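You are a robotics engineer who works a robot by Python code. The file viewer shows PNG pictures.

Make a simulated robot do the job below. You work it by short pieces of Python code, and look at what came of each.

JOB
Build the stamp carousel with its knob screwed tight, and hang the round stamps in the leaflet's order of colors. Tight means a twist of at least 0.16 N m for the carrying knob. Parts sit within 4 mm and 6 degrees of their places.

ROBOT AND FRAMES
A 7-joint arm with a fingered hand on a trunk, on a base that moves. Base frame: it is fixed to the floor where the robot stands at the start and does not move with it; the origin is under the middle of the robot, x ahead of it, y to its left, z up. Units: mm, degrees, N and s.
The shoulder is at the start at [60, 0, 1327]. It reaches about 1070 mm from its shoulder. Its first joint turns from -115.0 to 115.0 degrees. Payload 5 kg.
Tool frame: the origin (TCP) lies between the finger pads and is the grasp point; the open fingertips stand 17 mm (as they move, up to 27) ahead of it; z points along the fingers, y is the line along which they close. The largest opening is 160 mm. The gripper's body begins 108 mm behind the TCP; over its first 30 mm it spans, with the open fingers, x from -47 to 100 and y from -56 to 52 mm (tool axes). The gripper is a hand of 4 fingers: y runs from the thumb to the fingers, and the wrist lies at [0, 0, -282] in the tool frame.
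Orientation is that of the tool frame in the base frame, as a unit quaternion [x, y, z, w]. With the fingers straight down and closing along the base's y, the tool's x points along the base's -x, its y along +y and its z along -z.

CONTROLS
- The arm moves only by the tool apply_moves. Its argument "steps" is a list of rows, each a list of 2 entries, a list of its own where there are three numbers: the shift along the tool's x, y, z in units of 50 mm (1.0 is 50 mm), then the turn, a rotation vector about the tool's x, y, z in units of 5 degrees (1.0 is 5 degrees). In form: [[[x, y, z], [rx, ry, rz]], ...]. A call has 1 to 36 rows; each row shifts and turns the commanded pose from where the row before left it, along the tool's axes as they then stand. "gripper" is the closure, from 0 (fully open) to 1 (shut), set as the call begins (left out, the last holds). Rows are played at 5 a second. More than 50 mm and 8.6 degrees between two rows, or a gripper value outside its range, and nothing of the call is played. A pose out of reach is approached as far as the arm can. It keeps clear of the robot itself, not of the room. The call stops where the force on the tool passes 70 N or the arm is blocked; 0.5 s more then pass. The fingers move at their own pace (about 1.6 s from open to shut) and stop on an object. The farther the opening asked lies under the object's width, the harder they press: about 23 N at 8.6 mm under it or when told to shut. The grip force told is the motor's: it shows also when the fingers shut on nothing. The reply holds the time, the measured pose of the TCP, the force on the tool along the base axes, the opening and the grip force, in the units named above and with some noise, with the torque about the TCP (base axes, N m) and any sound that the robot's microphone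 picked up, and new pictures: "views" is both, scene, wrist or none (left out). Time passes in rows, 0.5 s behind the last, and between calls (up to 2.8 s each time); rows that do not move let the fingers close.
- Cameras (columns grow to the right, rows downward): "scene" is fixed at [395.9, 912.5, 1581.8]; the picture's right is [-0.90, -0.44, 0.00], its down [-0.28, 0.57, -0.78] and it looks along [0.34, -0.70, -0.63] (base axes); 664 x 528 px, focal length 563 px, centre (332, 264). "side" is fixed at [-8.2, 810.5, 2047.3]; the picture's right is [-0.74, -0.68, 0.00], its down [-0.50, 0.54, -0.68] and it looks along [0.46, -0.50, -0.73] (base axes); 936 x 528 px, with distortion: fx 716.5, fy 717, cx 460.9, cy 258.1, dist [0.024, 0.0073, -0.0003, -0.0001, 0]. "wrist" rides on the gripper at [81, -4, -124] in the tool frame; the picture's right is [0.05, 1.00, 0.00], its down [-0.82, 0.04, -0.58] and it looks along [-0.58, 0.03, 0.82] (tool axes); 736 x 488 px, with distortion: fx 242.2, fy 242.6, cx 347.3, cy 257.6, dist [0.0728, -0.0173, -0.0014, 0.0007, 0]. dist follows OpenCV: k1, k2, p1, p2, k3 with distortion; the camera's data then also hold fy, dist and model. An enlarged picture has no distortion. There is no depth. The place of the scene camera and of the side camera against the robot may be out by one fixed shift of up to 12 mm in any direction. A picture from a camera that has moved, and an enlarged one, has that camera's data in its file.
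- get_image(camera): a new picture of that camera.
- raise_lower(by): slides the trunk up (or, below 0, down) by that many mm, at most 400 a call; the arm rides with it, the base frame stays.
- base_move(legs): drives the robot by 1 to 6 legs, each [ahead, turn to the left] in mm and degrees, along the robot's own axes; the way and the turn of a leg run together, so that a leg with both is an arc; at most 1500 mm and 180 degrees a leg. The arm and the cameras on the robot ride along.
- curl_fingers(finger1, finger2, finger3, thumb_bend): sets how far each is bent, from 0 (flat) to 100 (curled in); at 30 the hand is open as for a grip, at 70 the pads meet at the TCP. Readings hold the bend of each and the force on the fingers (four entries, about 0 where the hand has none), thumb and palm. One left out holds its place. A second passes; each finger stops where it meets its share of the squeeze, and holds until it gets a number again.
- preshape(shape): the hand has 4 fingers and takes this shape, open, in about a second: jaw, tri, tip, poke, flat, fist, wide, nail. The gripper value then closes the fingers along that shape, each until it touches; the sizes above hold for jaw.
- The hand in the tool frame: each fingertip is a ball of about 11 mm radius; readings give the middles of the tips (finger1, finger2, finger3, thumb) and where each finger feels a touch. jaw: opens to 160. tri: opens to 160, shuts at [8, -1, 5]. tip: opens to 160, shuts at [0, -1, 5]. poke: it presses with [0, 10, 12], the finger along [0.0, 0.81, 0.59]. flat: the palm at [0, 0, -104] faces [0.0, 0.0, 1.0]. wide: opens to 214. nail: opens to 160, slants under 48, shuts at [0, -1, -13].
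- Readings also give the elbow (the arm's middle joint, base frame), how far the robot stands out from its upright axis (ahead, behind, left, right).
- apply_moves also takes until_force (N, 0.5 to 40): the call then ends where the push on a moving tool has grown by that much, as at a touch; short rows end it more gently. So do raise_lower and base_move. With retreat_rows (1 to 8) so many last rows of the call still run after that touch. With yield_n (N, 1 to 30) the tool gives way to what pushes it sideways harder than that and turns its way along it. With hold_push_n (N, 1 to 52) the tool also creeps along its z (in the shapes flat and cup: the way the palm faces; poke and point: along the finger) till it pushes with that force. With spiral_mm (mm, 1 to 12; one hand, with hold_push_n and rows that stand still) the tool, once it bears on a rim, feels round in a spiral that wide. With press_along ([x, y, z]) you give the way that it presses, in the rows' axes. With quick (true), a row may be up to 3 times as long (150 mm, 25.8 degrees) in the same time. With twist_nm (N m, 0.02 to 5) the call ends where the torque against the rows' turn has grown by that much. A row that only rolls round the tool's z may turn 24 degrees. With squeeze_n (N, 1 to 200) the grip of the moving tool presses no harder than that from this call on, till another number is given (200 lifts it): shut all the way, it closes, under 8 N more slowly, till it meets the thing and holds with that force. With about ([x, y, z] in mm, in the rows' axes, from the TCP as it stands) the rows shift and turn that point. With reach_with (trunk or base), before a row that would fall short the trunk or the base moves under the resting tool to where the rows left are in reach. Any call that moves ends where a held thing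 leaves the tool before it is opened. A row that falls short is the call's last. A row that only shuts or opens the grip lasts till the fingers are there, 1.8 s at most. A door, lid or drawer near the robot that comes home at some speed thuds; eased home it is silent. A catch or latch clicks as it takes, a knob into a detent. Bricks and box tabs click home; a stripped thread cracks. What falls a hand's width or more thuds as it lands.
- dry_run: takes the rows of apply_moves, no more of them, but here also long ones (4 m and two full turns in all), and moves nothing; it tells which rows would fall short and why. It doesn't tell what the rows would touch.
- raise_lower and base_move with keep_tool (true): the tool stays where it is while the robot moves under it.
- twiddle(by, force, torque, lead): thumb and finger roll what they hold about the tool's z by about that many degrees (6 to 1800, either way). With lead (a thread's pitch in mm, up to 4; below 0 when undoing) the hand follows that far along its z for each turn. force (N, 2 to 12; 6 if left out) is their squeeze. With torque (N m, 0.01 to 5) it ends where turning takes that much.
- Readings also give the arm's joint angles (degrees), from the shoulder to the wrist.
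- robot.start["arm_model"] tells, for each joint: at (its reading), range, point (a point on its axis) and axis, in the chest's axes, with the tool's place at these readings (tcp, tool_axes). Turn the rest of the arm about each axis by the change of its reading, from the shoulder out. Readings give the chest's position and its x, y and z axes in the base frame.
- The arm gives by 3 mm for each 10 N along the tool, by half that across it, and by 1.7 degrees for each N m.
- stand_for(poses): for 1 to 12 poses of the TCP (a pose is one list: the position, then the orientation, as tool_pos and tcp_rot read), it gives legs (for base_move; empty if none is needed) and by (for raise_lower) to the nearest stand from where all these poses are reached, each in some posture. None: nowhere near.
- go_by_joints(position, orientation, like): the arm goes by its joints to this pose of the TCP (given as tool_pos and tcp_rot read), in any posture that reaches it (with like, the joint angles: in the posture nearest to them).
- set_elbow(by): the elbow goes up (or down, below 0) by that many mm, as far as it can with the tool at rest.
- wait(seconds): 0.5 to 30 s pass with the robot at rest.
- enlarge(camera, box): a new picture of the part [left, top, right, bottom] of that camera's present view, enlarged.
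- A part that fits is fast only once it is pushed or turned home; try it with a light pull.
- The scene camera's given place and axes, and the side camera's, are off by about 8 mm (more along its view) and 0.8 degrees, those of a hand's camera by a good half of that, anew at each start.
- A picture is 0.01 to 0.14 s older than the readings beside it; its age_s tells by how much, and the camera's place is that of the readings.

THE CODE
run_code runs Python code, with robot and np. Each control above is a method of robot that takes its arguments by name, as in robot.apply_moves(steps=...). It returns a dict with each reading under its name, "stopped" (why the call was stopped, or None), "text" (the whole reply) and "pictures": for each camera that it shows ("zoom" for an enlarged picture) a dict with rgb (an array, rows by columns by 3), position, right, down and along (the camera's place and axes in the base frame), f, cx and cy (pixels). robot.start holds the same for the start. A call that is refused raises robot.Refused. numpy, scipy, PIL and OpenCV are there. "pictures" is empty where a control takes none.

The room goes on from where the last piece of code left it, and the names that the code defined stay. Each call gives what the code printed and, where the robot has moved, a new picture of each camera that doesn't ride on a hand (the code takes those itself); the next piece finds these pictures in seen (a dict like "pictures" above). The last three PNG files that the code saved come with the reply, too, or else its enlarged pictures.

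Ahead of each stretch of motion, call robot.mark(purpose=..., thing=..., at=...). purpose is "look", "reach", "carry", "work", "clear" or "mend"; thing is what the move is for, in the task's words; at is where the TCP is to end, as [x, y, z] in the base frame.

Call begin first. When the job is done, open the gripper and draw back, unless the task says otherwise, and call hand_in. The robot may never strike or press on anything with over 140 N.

Request:
begin()

```text
The code runs in /workdir/runs/start0.
time_s: 0.0
tool_pos: [386.1, -341.5, 1027.6]
tcp_rot: [0.001, 1.0, 0.0, 0.0]
ft_force: [-0.8, 0.7, 0.1]
torque: [-0.01, 0.02, -0.02]
gripper_width: 160.2
gripper_force: 0.0
shape: jaw
bend: [30.0, 30.0, 30.0, 30.0]
finger forces: [0.0, 0.0, 0.1, 0.0, 0.1, 0.0]
fingertips: [[30.5, 90.2, 7.2], [-0.9, 89.3, 7.2], [-29.8, 89.9, 6.4], [-0.5, -92.2, 4.4]]
joint angles: [56.6, 33.3, 11.9, 117.6, -22.0, 35.2, -134.3]
elbow: [200.9, -200.8, 1630.3]
trunk travel left (down, up): [-936.0, 54.0]
robot x, y, heading: [2.9, 2.2, 0.3]
stands out: [453.0, 302.0, 345.0, 449.0]
chest position: [-0.7, 0.9, 1326.0]
chest axes: [[1.0, 0.0, 0.0], [0.0, 1.0, 0.0001], [0.0, -0.0001, 1.0]]
at 0 s; pictures: scene, side
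```

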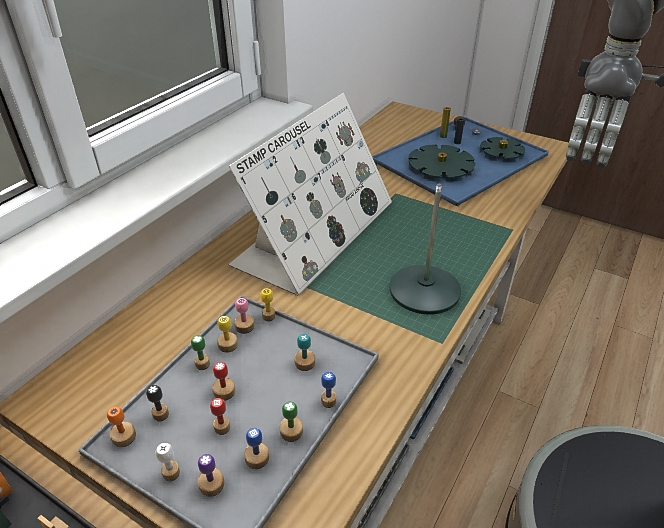

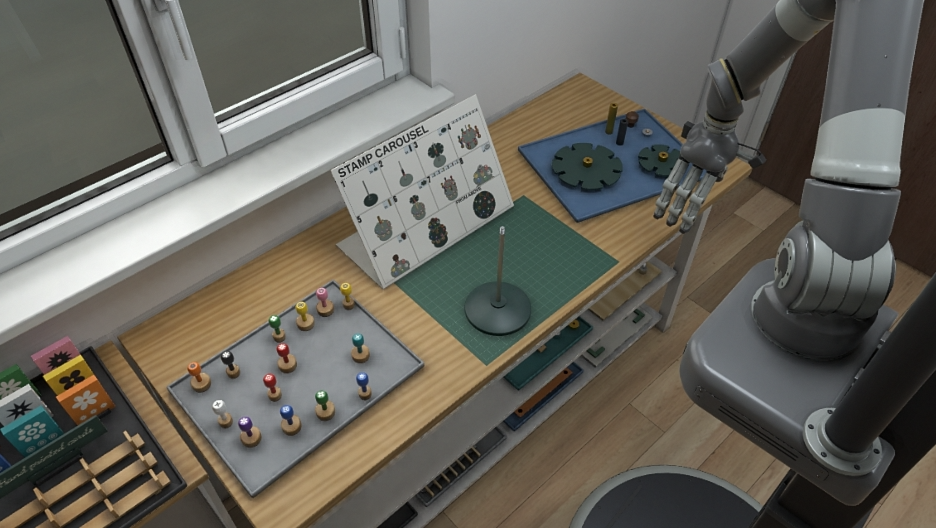

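```python
import numpy as np, cv2
from PIL import Image
print(robot.start.keys())
for k,v in robot.start.items():
    if k not in('pictures','text'): print(k,v)
for c,p in robot.start['pictures'].items():
    print(c,{k:v for k,v in p.items() if k!='rgb'})
r=robot.enlarge(camera='scene',box=[220,85,400,300])
print(r['text'])
z=r['pictures']['zoom']; print({k:v for k,v in z.items() if k!='rgb'}, z['rgb'].shape)
r=robot.enlarge(camera='side',box=[325,85,525,295])
```

```text
dict_keys(['stopped', 'text', 'time_s', 'tool_pos', 'tcp_rot', 'ft_force', 'torque', 'gripper_width', 'gripper_force', 'shape', 'bend', 'finger forces', 'fingertips', 'joint angles', 'elbow', 'trunk travel left (down, up)', 'robot x, y, heading', 'stands out', 'chest position', 'chest axes', 'pictures', 'arm_model'])
stopped None
time_s 0.0
tool_pos [386.1, -341.5, 1027.6]
tcp_rot [0.001, 1.0, 0.0, 0.0]
ft_force [-0.8, 0.7, 0.1]
torque [-0.01, 0.02, -0.02]
gripper_width 160.2
gripper_force 0.0
shape jaw
bend [30.0, 30.0, 30.0, 30.0]
finger forces [0.0, 0.0, 0.1, 0.0, 0.1, 0.0]
fingertips [[30.5, 90.2, 7.2], [-0.9, 89.3, 7.2], [-29.8, 89.9, 6.4], [-0.5, -92.2, 4.4]]
joint angles [56.6, 33.3, 11.9, 117.6, -22.0, 35.2, -134.3]
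elbow [200.9, -200.8, 1630.3]
trunk travel left (down, up) [-936.0, 54.0]
robot x, y, heading [2.9, 2.2, 0.3]
stands out [453.0, 302.0, 345.0, 449.0]
chest position [-0.7, 0.9, 1326.0]
chest axes [[1.0, 0.0, 0.0], [0.0, 1.0, 0.0001], [0.0, -0.0001, 1.0]]
arm_model {'at': [56.58, 33.3, 11.95, 117.56, -22.01, 35.2, -134.31], 'range': [[-112.0, 112.0], [-18.0, 155.0], [-147.0, 147.0], [2.0, 147.0], [-164.0, 164.0], [-164.0, 164.0], [-172.0, 172.0]], 'point': [[60.0, 0.1, -99.9], [60.0, 0.1, 0.1], [95.0, -53.1, 97.1], [201.6, -199.6, 302.2], [275.5, -262.8, 213.1], [385.7, -340.9, -17.5], [385.7, -340.9, -87.5]], 'axis': [[0.0, -0.0001, -1.0], [0.8347, 0.5508, 0.0], [0.3023, -0.4582, 0.8359], [0.7213, 0.6832, 0.1136], [0.4125, -0.292, -0.8629], [0.6049, 0.6196, -0.5002], [0.0, -0.0001, -1.0]], 'slides': [False, False, False, False, False, False, False], 'tcp': [385.7, -340.9, -299.2], 'tool_axes': [[-1.0, 0.0, 0.0], [0.0, 1.0, -0.0001], [0.0, -0.0001, -1.0]]}
scene {'position': array([ 395.9,  912.5, 1581.8]), 'right': array([-0.8972, -0.4417,  0.    ]), 'down': array([-0.2787,  0.5661, -0.7758]), 'along': array([ 0.3426, -0.696 , -0.631 ]), 'f': 563.1, 'cx': 332.0, 'cy': 264.0, 'age_s': 0.081}
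wrist {'position': array([ 305.2, -344.7, 1151.2]), 'right': array([-0.0532,  0.9986,  0.    ]), 'down': array([0.815 , 0.0434, 0.5778]), 'along': array([ 0.577 ,  0.0308, -0.8162]), 'f': 242.2, 'cx': 347.3, 'cy': 257.6, 'fy': 242.6, 'dist': array([ 0.0728, -0.0173, -0.0014,  0.0007,  0.    ]), 'model': 'radial', 'age_s': 0.024}
side {'position': array([  -8.2,  810.5, 2047.3]), 'right': array([-0.7365, -0.6764,  0.    ]), 'down': array([-0.4961,  0.5401, -0.6798]), 'along': array([ 0.4599, -0.5007, -0.7334]), 'f': 716.5, 'cx': 460.9, 'cy': 258.1, 'fy': 717.0, 'dist': array([ 0.024 ,  0.0073, -0.0003, -0.0001,  0.    ]), 'model': 'radial', 'age_s': 0.101}
2.46 times; it has an f, cx and cy of its own
{'position': array([ 395.9,  912.5, 1581.8]), 'right': array([-0.8972, -0.4417,  0.    ]), 'down': array([-0.2787,  0.5661, -0.7758]), 'along': array([ 0.3426, -0.696 , -0.631 ]), 'f': 1382.8, 'cx': 386.0, 'cy': 439.6, 'age_s': 0.081} (528, 664, 3)
at 0 s; pictures: 002_zoom.png, 003_zoom.png
```

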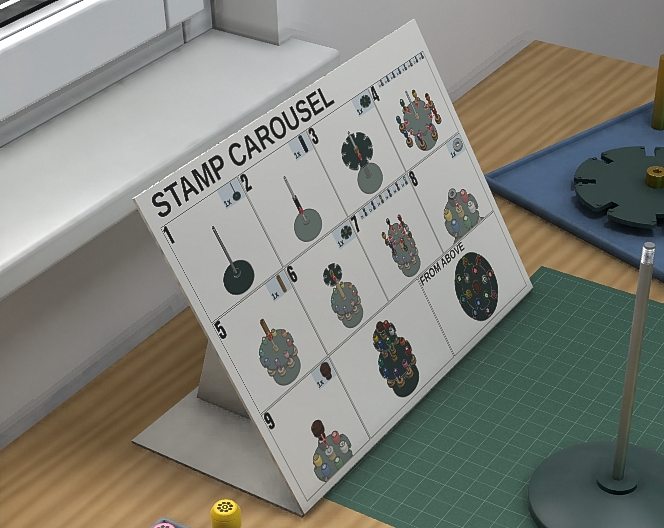

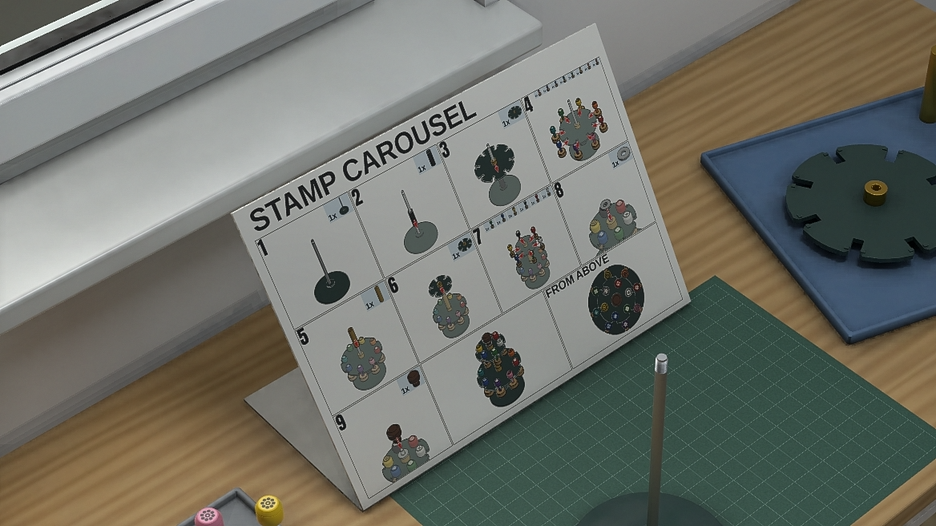

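```python
def zoom(cam,box,name=None,up=1):
    r=robot.enlarge(camera=cam,box=box)
    z=r['pictures']['zoom']
    if name:
        im=Image.fromarray(z['rgb'])
        if up!=1: im=im.resize((int(im.width*up),int(im.height*up)),Image.LANCZOS)
        im.save(name)
    return z
z1=zoom('side',[400,150,556,238],'a.png',1.6)
z2=zoom('side',[400,100,556,188],'b.png',1.6)
z3=zoom('scene',[300,165,410,253],'c.png',2)
```

```text
at 0 s; pictures: a.png, b.png, c.png
```

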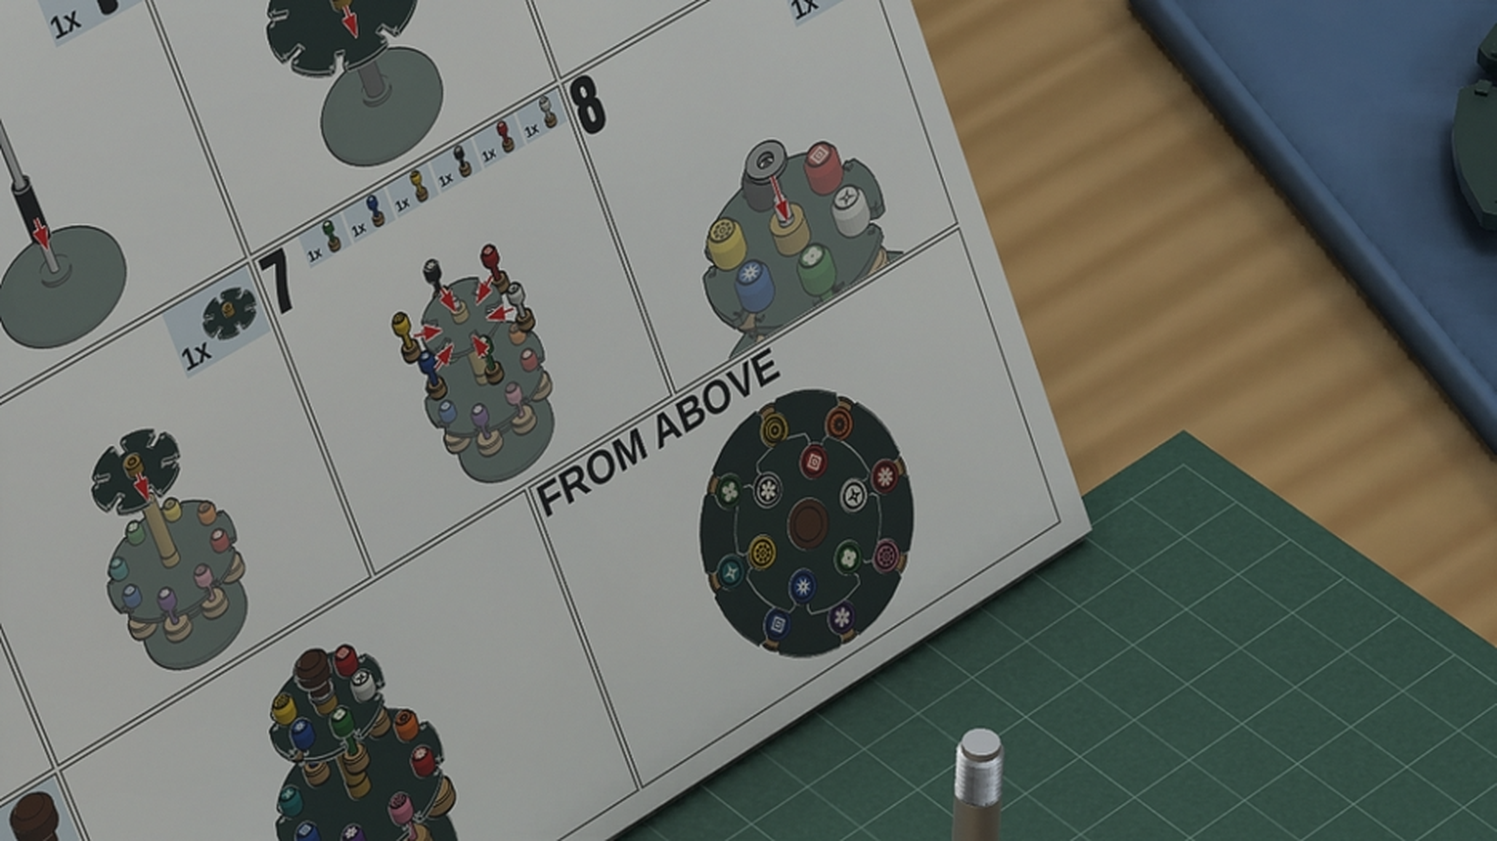

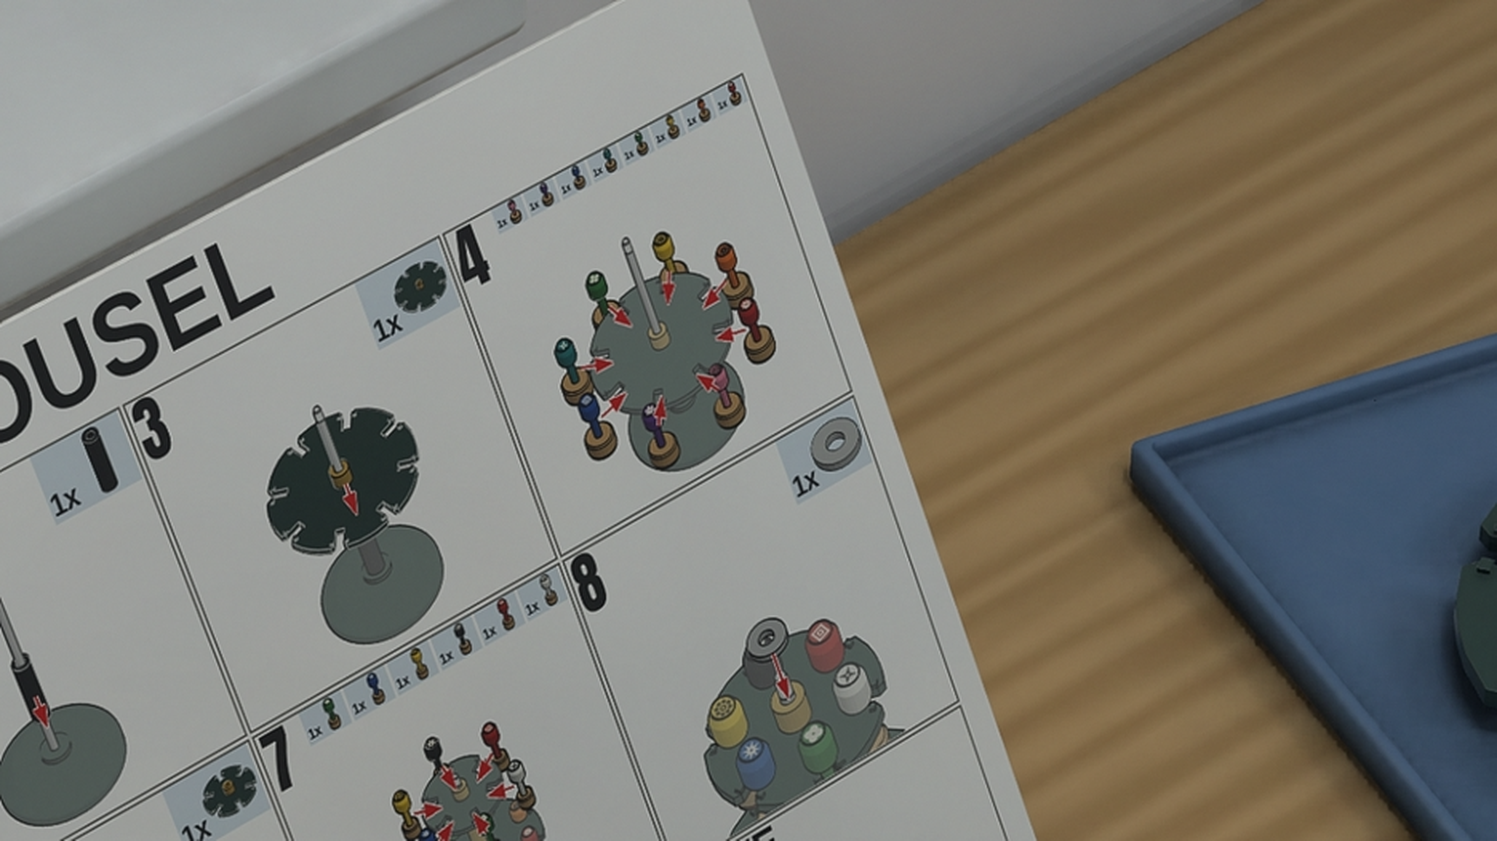

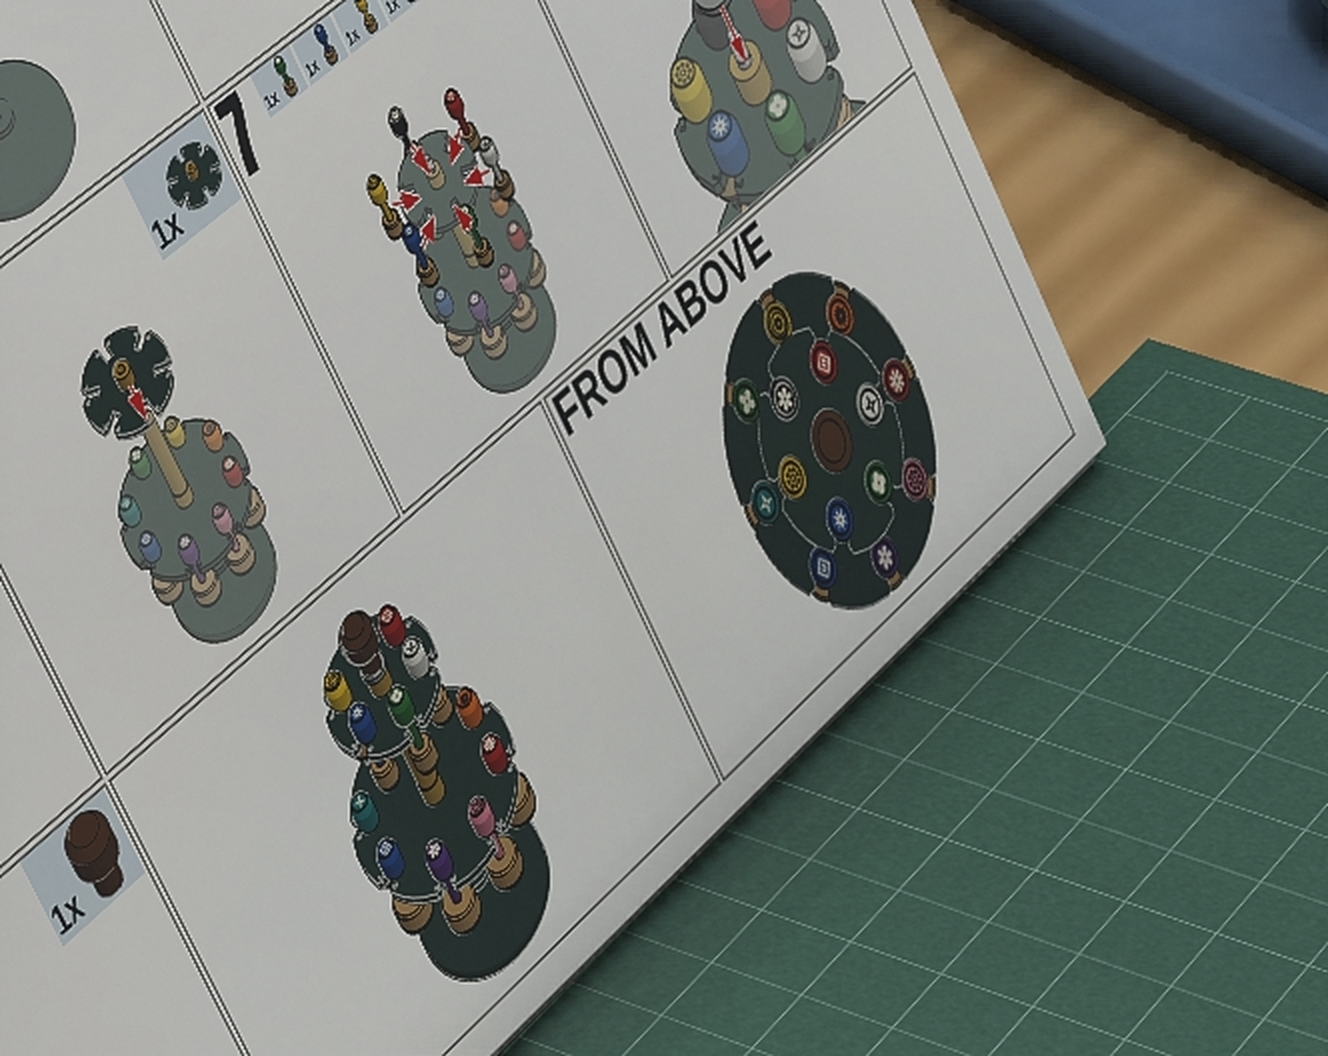

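```python
z4=zoom('side',[325,150,481,238],'a.png',1.6)
z5=zoom('scene',[400,95,555,210],'b.png',2)
z6=zoom('side',[530,90,700,200],'c.png',1.6)
```

```text
at 0 s; pictures: a.png, b.png, c.png
```

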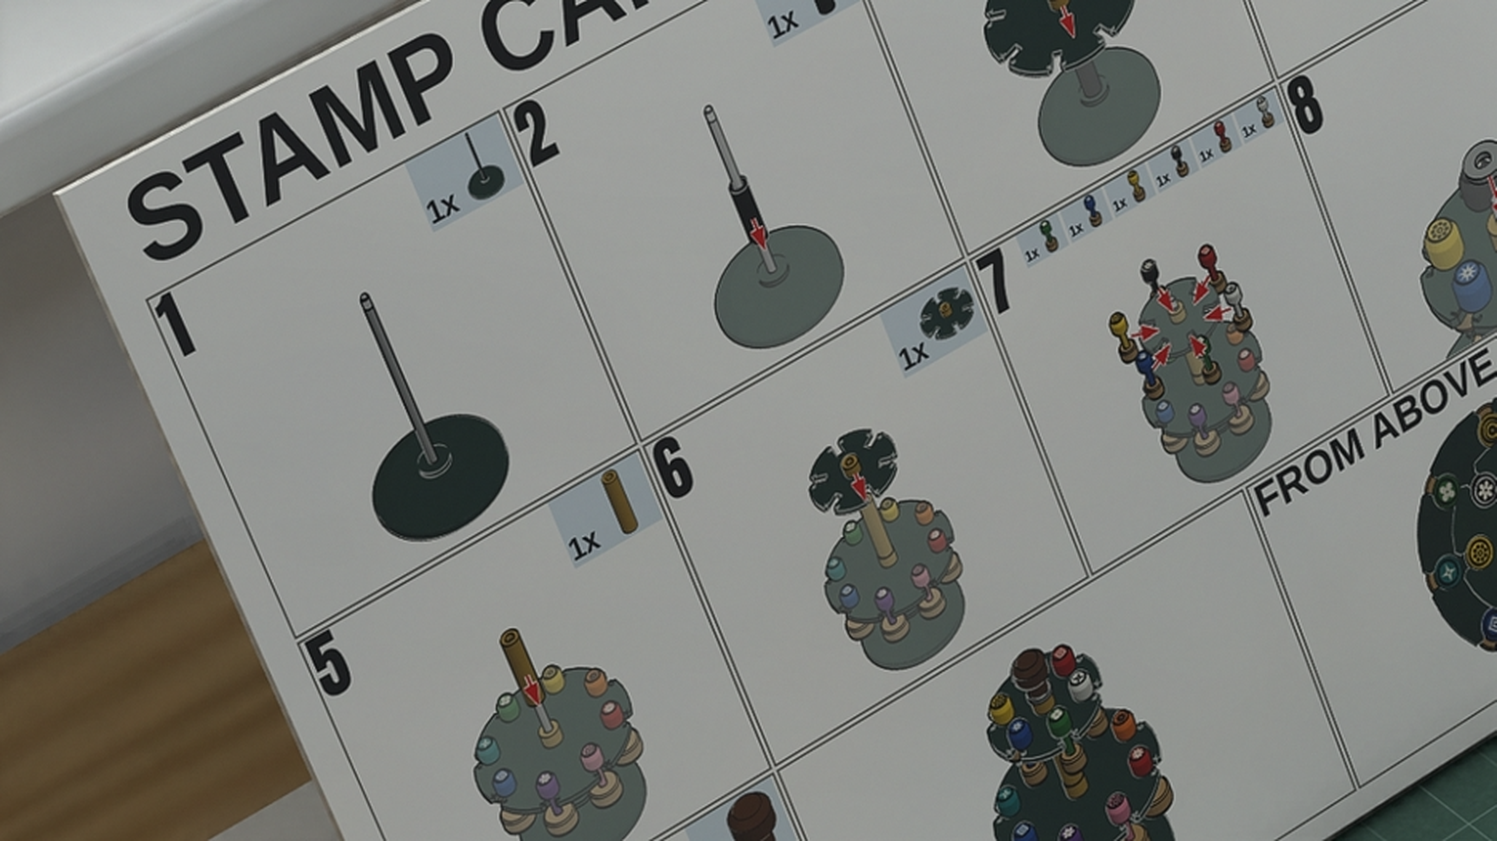

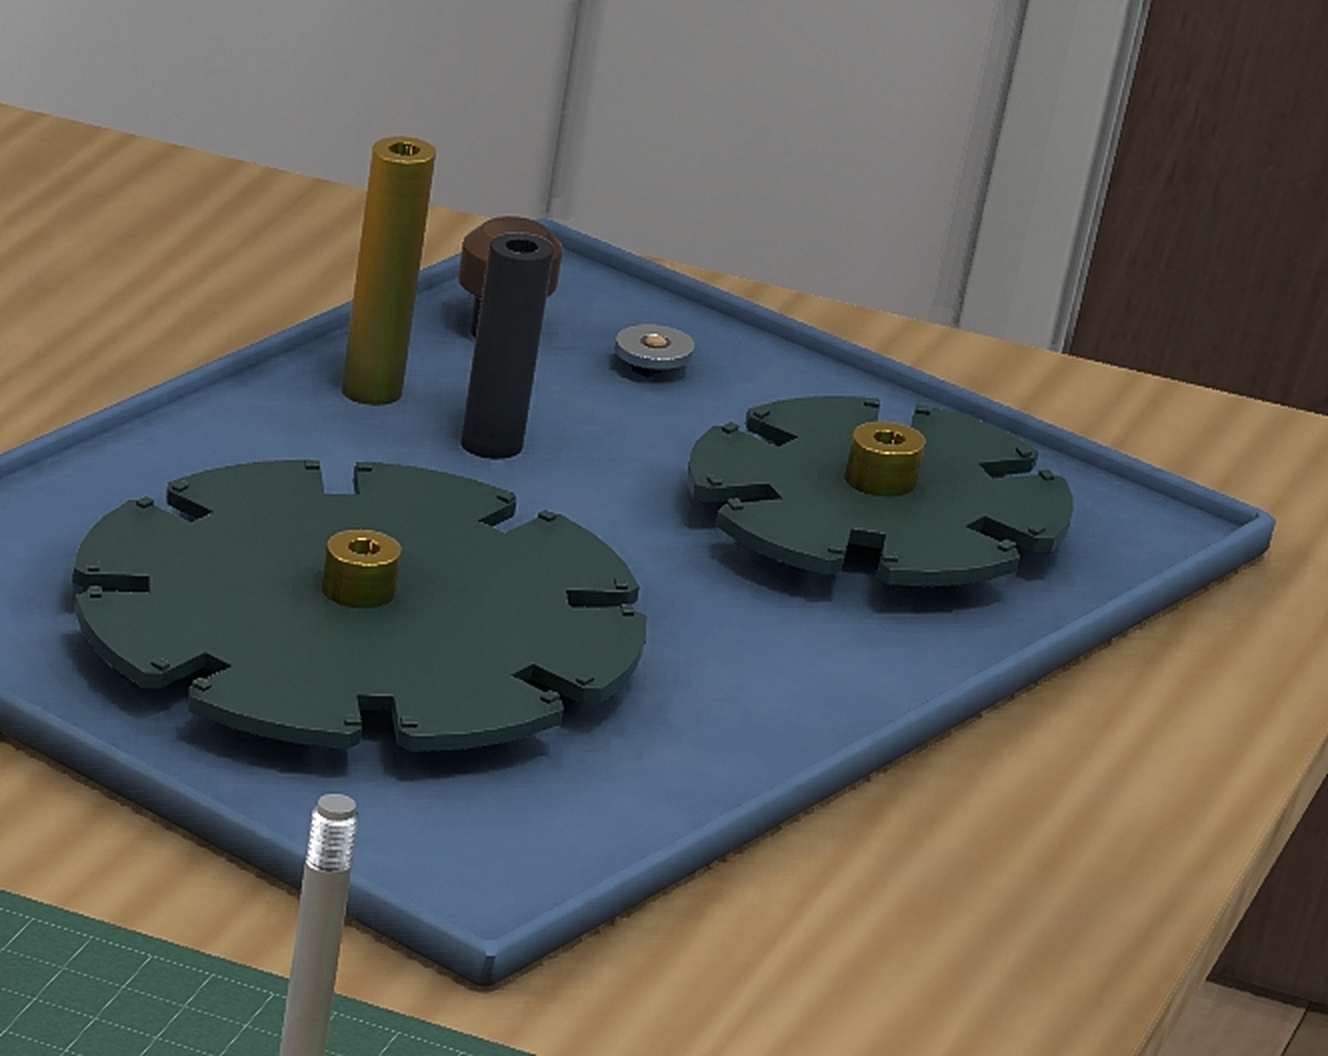

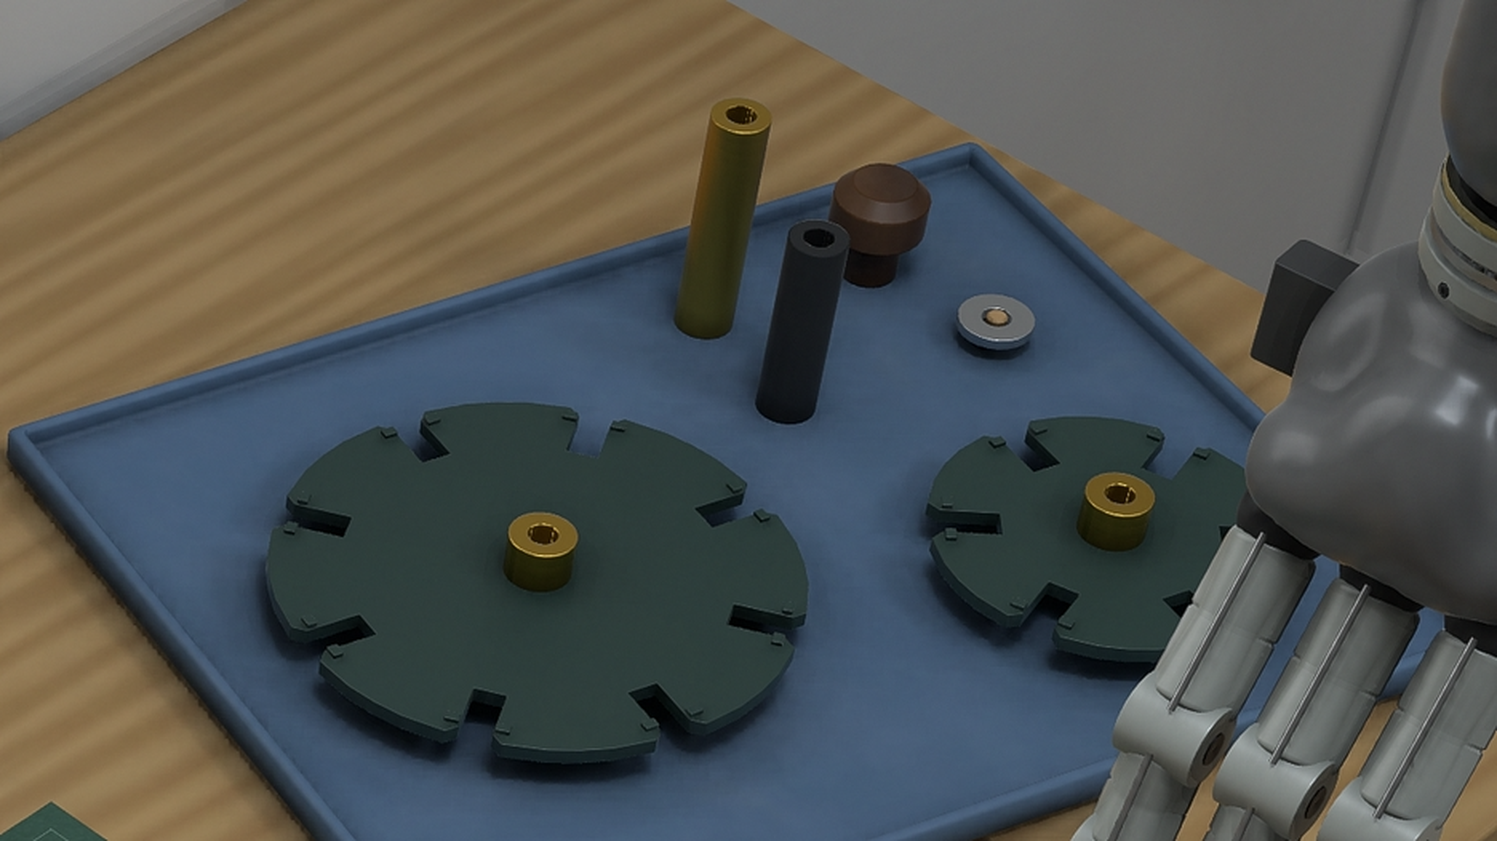

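```python
z7=zoom('scene',[90,275,370,510],'a.png',2)
z8=zoom('side',[165,270,425,460],'b.png',1.6)
z9=zoom('scene',[360,170,500,320],'c.png',2)
```

```text
at 0 s; pictures: a.png, b.png, c.png
```

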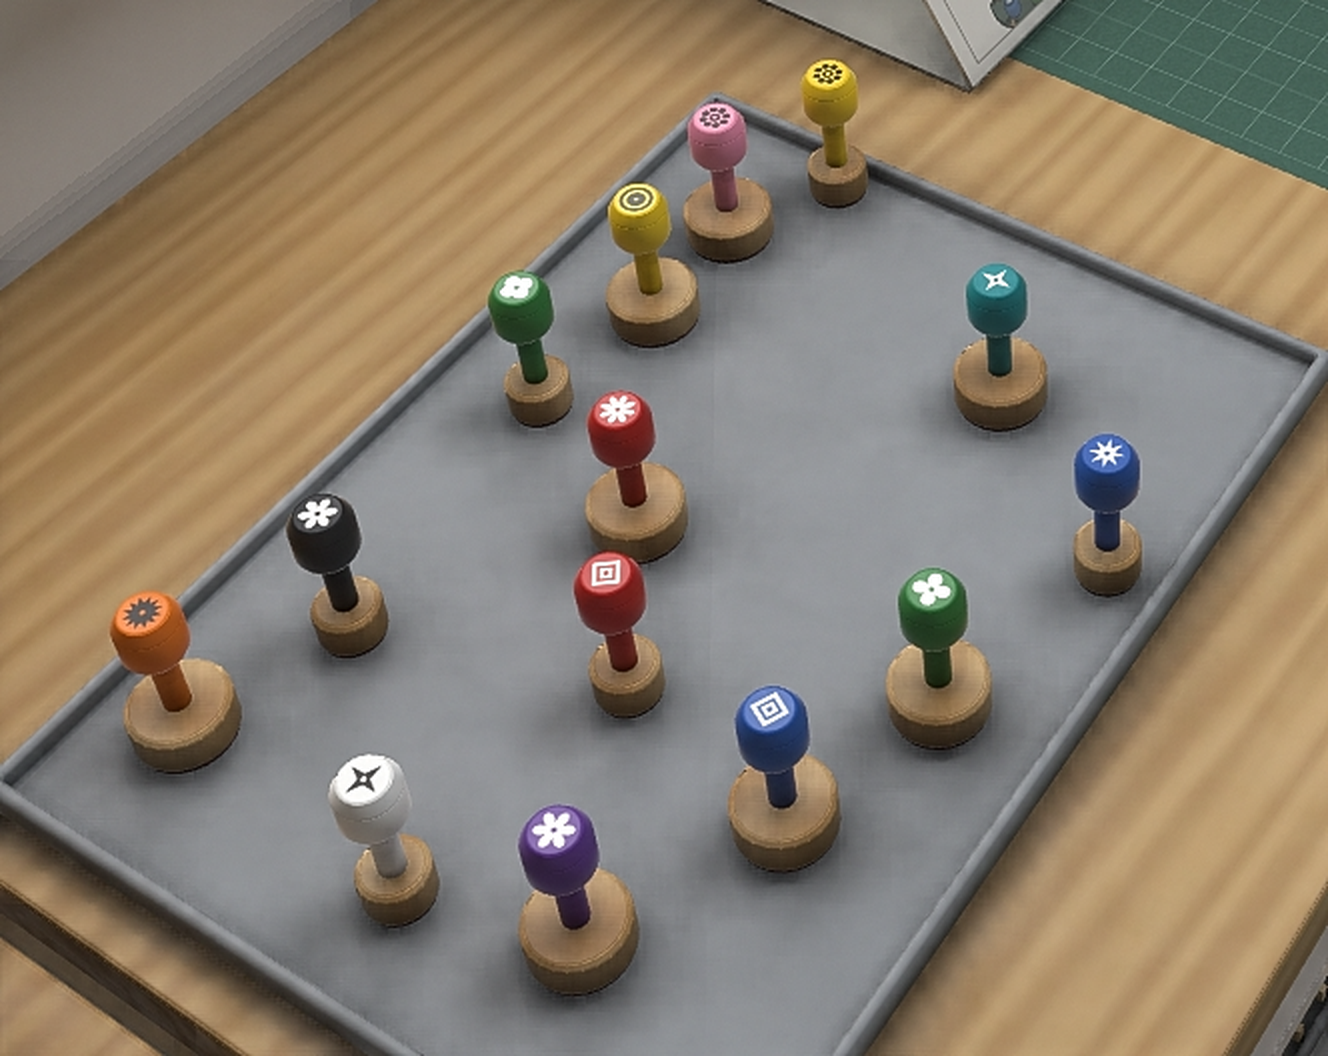

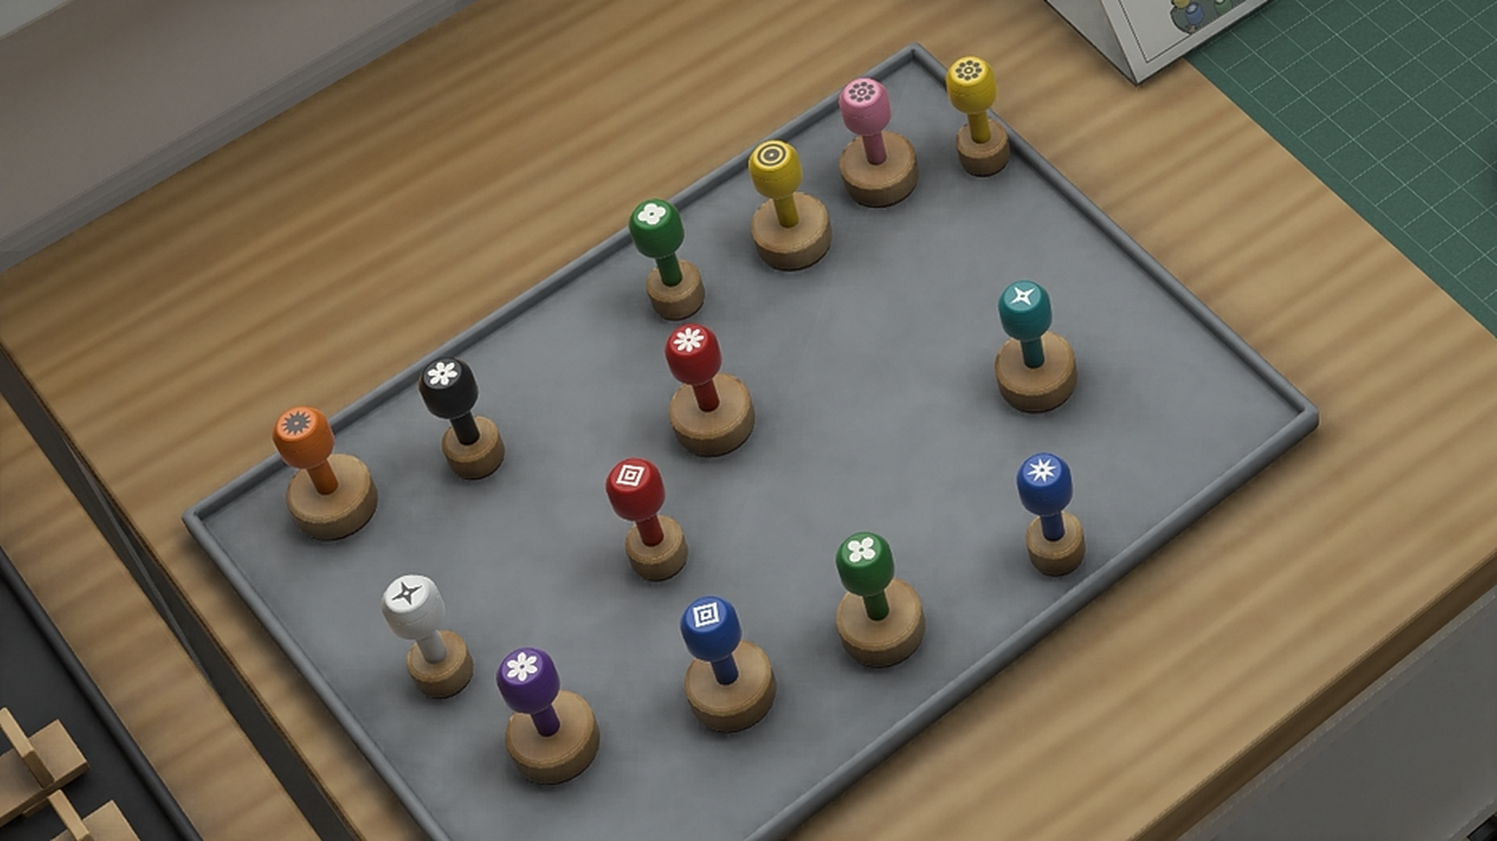

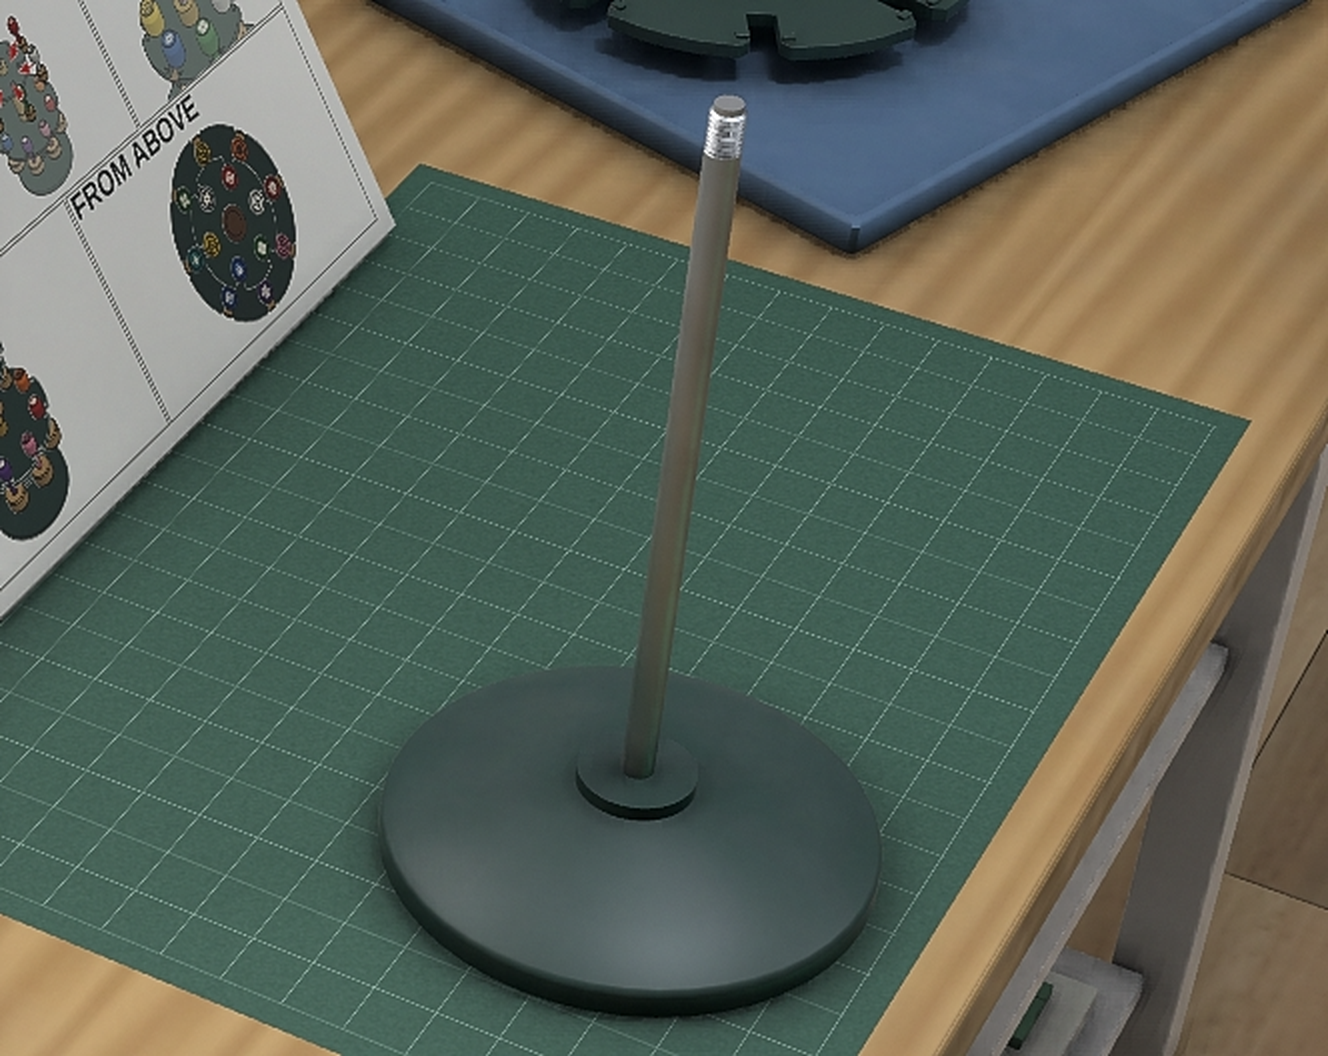

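```python
from scipy.spatial.transform import Rotation as Rot
from scipy.optimize import least_squares
np.set_printoptions(precision=2,suppress=True,linewidth=150)
def save(z,name,up=1):
    im=Image.fromarray(z['rgb'] if isinstance(z,dict) else z)
    if up!=1: im=im.resize((int(im.width*up),int(im.height*up)),Image.LANCZOS)
    im.save(name)
r=robot.get_image(camera='wrist'); w0=r['pictures']['wrist']; save(w0,'a.png',2)
zw=zoom('wrist',[180,60,480,260],'b.png',2)
print({k:v for k,v in zw.items() if k!='rgb'})
zh=zoom('scene',[545,20,655,175],'c.png',2)
```

```text
{'position': array([ 305.2, -344.7, 1151.2]), 'right': array([-0.05,  1.  ,  0.  ]), 'down': array([0.81, 0.04, 0.58]), 'along': array([ 0.58,  0.03, -0.82]), 'f': 608.8, 'cx': 409.0, 'cy': 478.1, 'age_s': 0.024}
at 0 s; pictures: a.png, b.png, c.png
```

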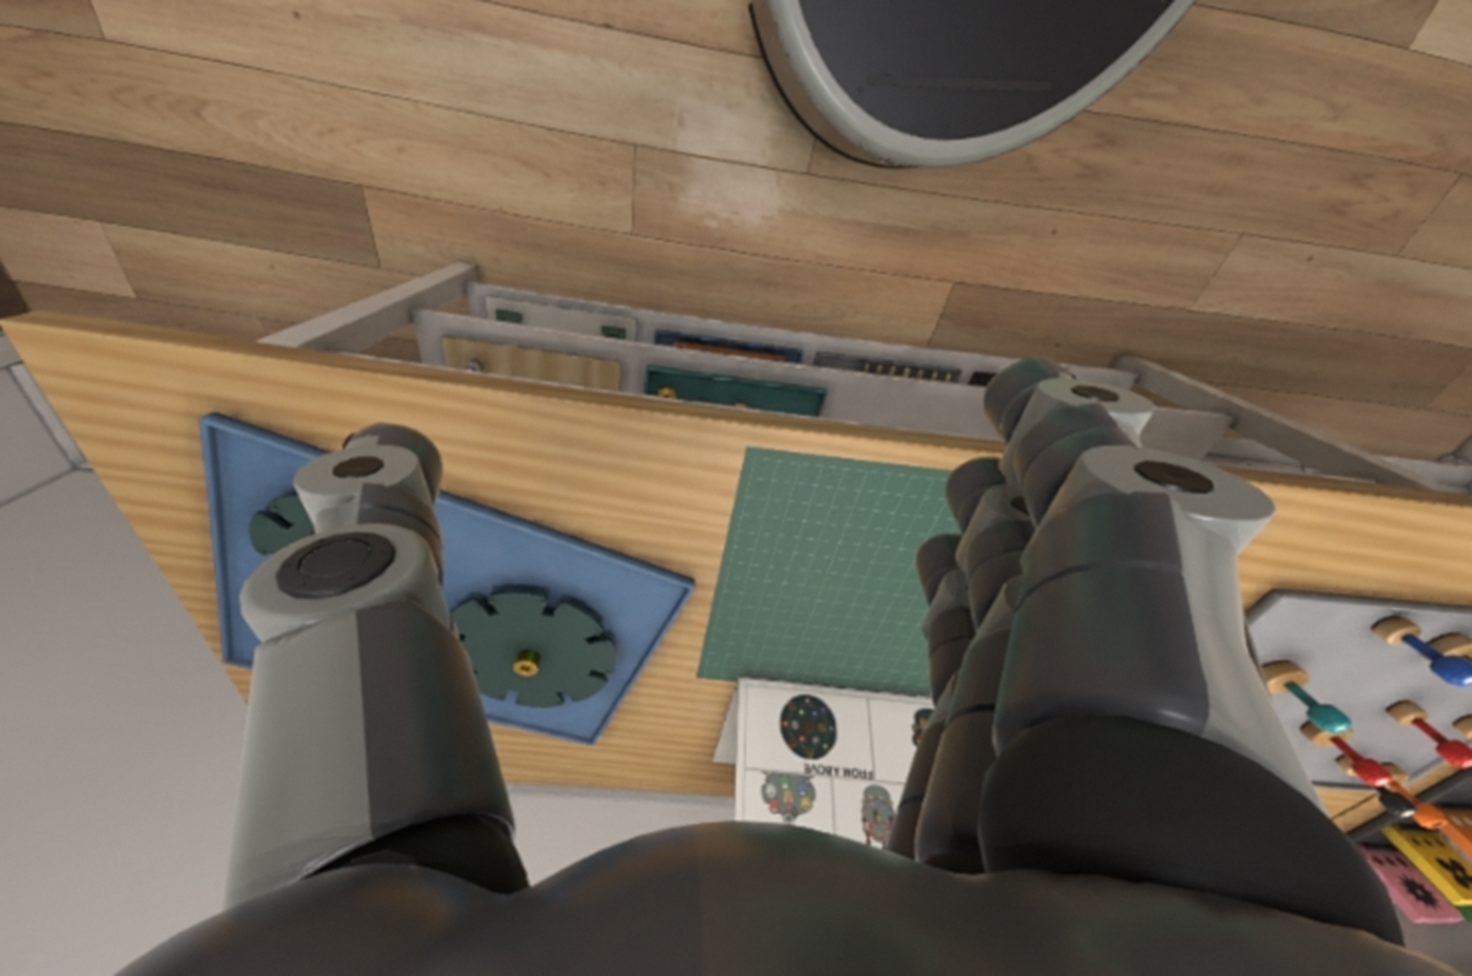

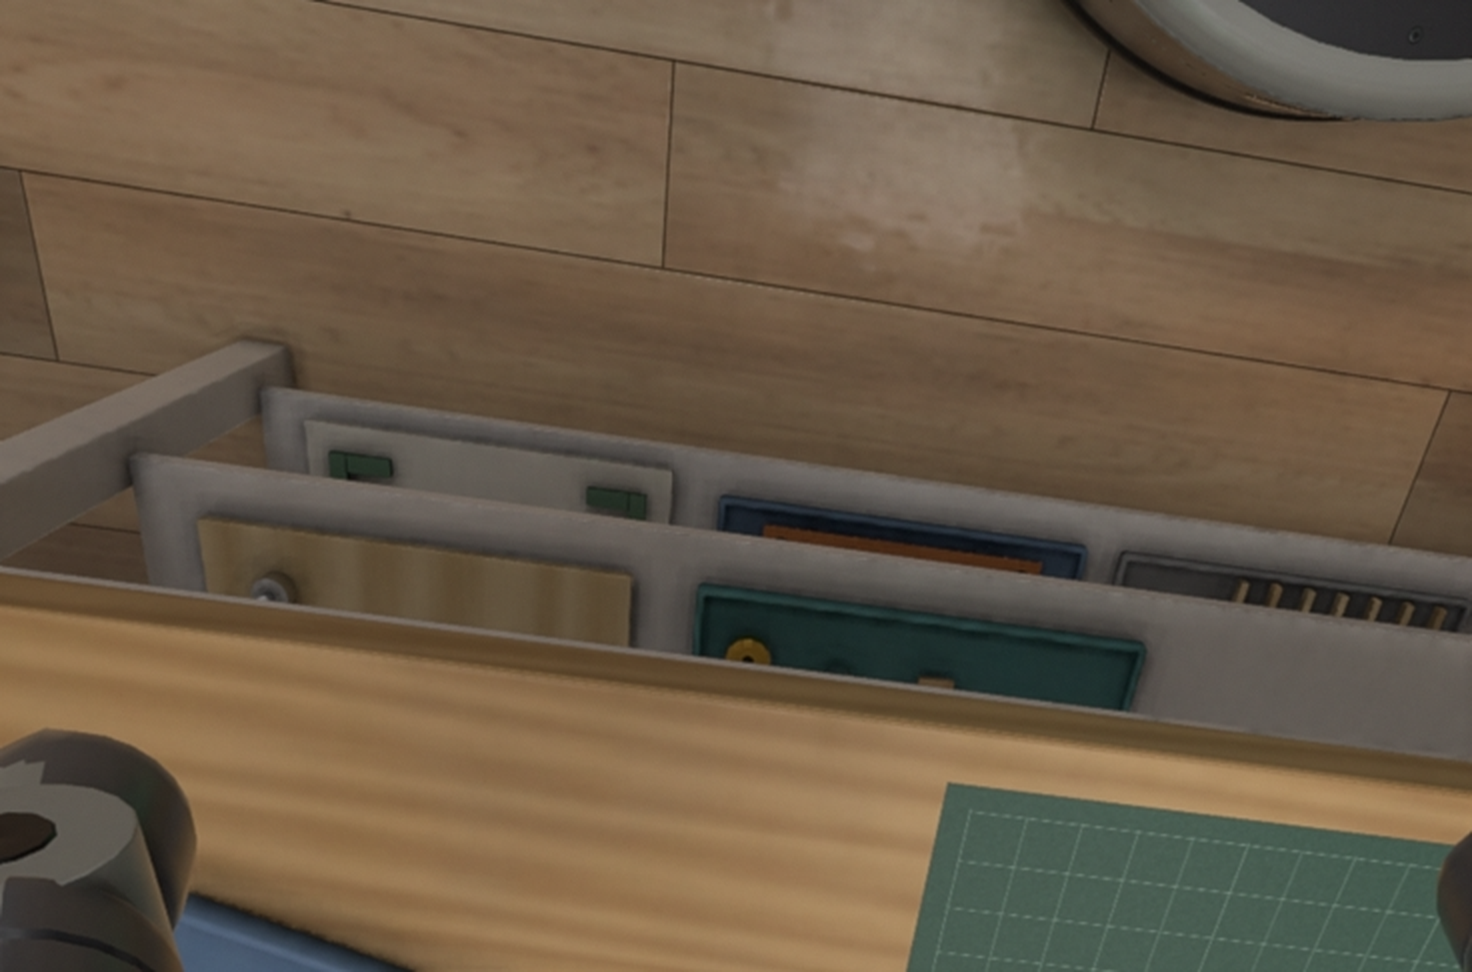

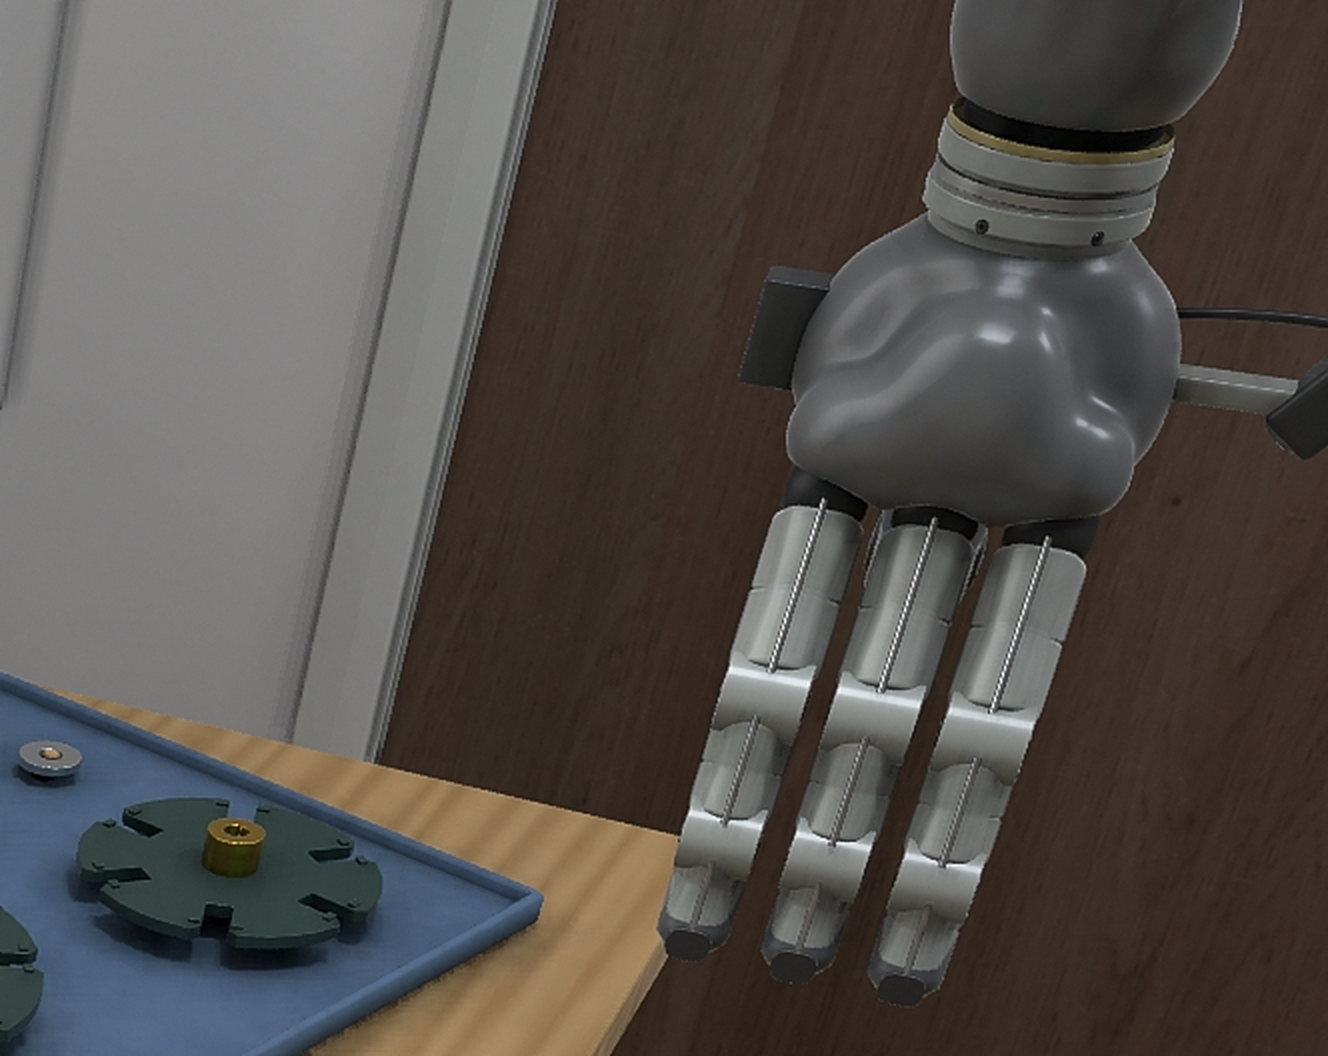

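```python
zw1=zoom('wrist',[215,200,485,400],'a.png',2)
zw2=zoom('wrist',[600,280,736,440],'b.png',2)
zs1=zoom('side',[430,190,630,375],'c.png',1.6)
```

```text
at 0 s; pictures: a.png, b.png, c.png
```

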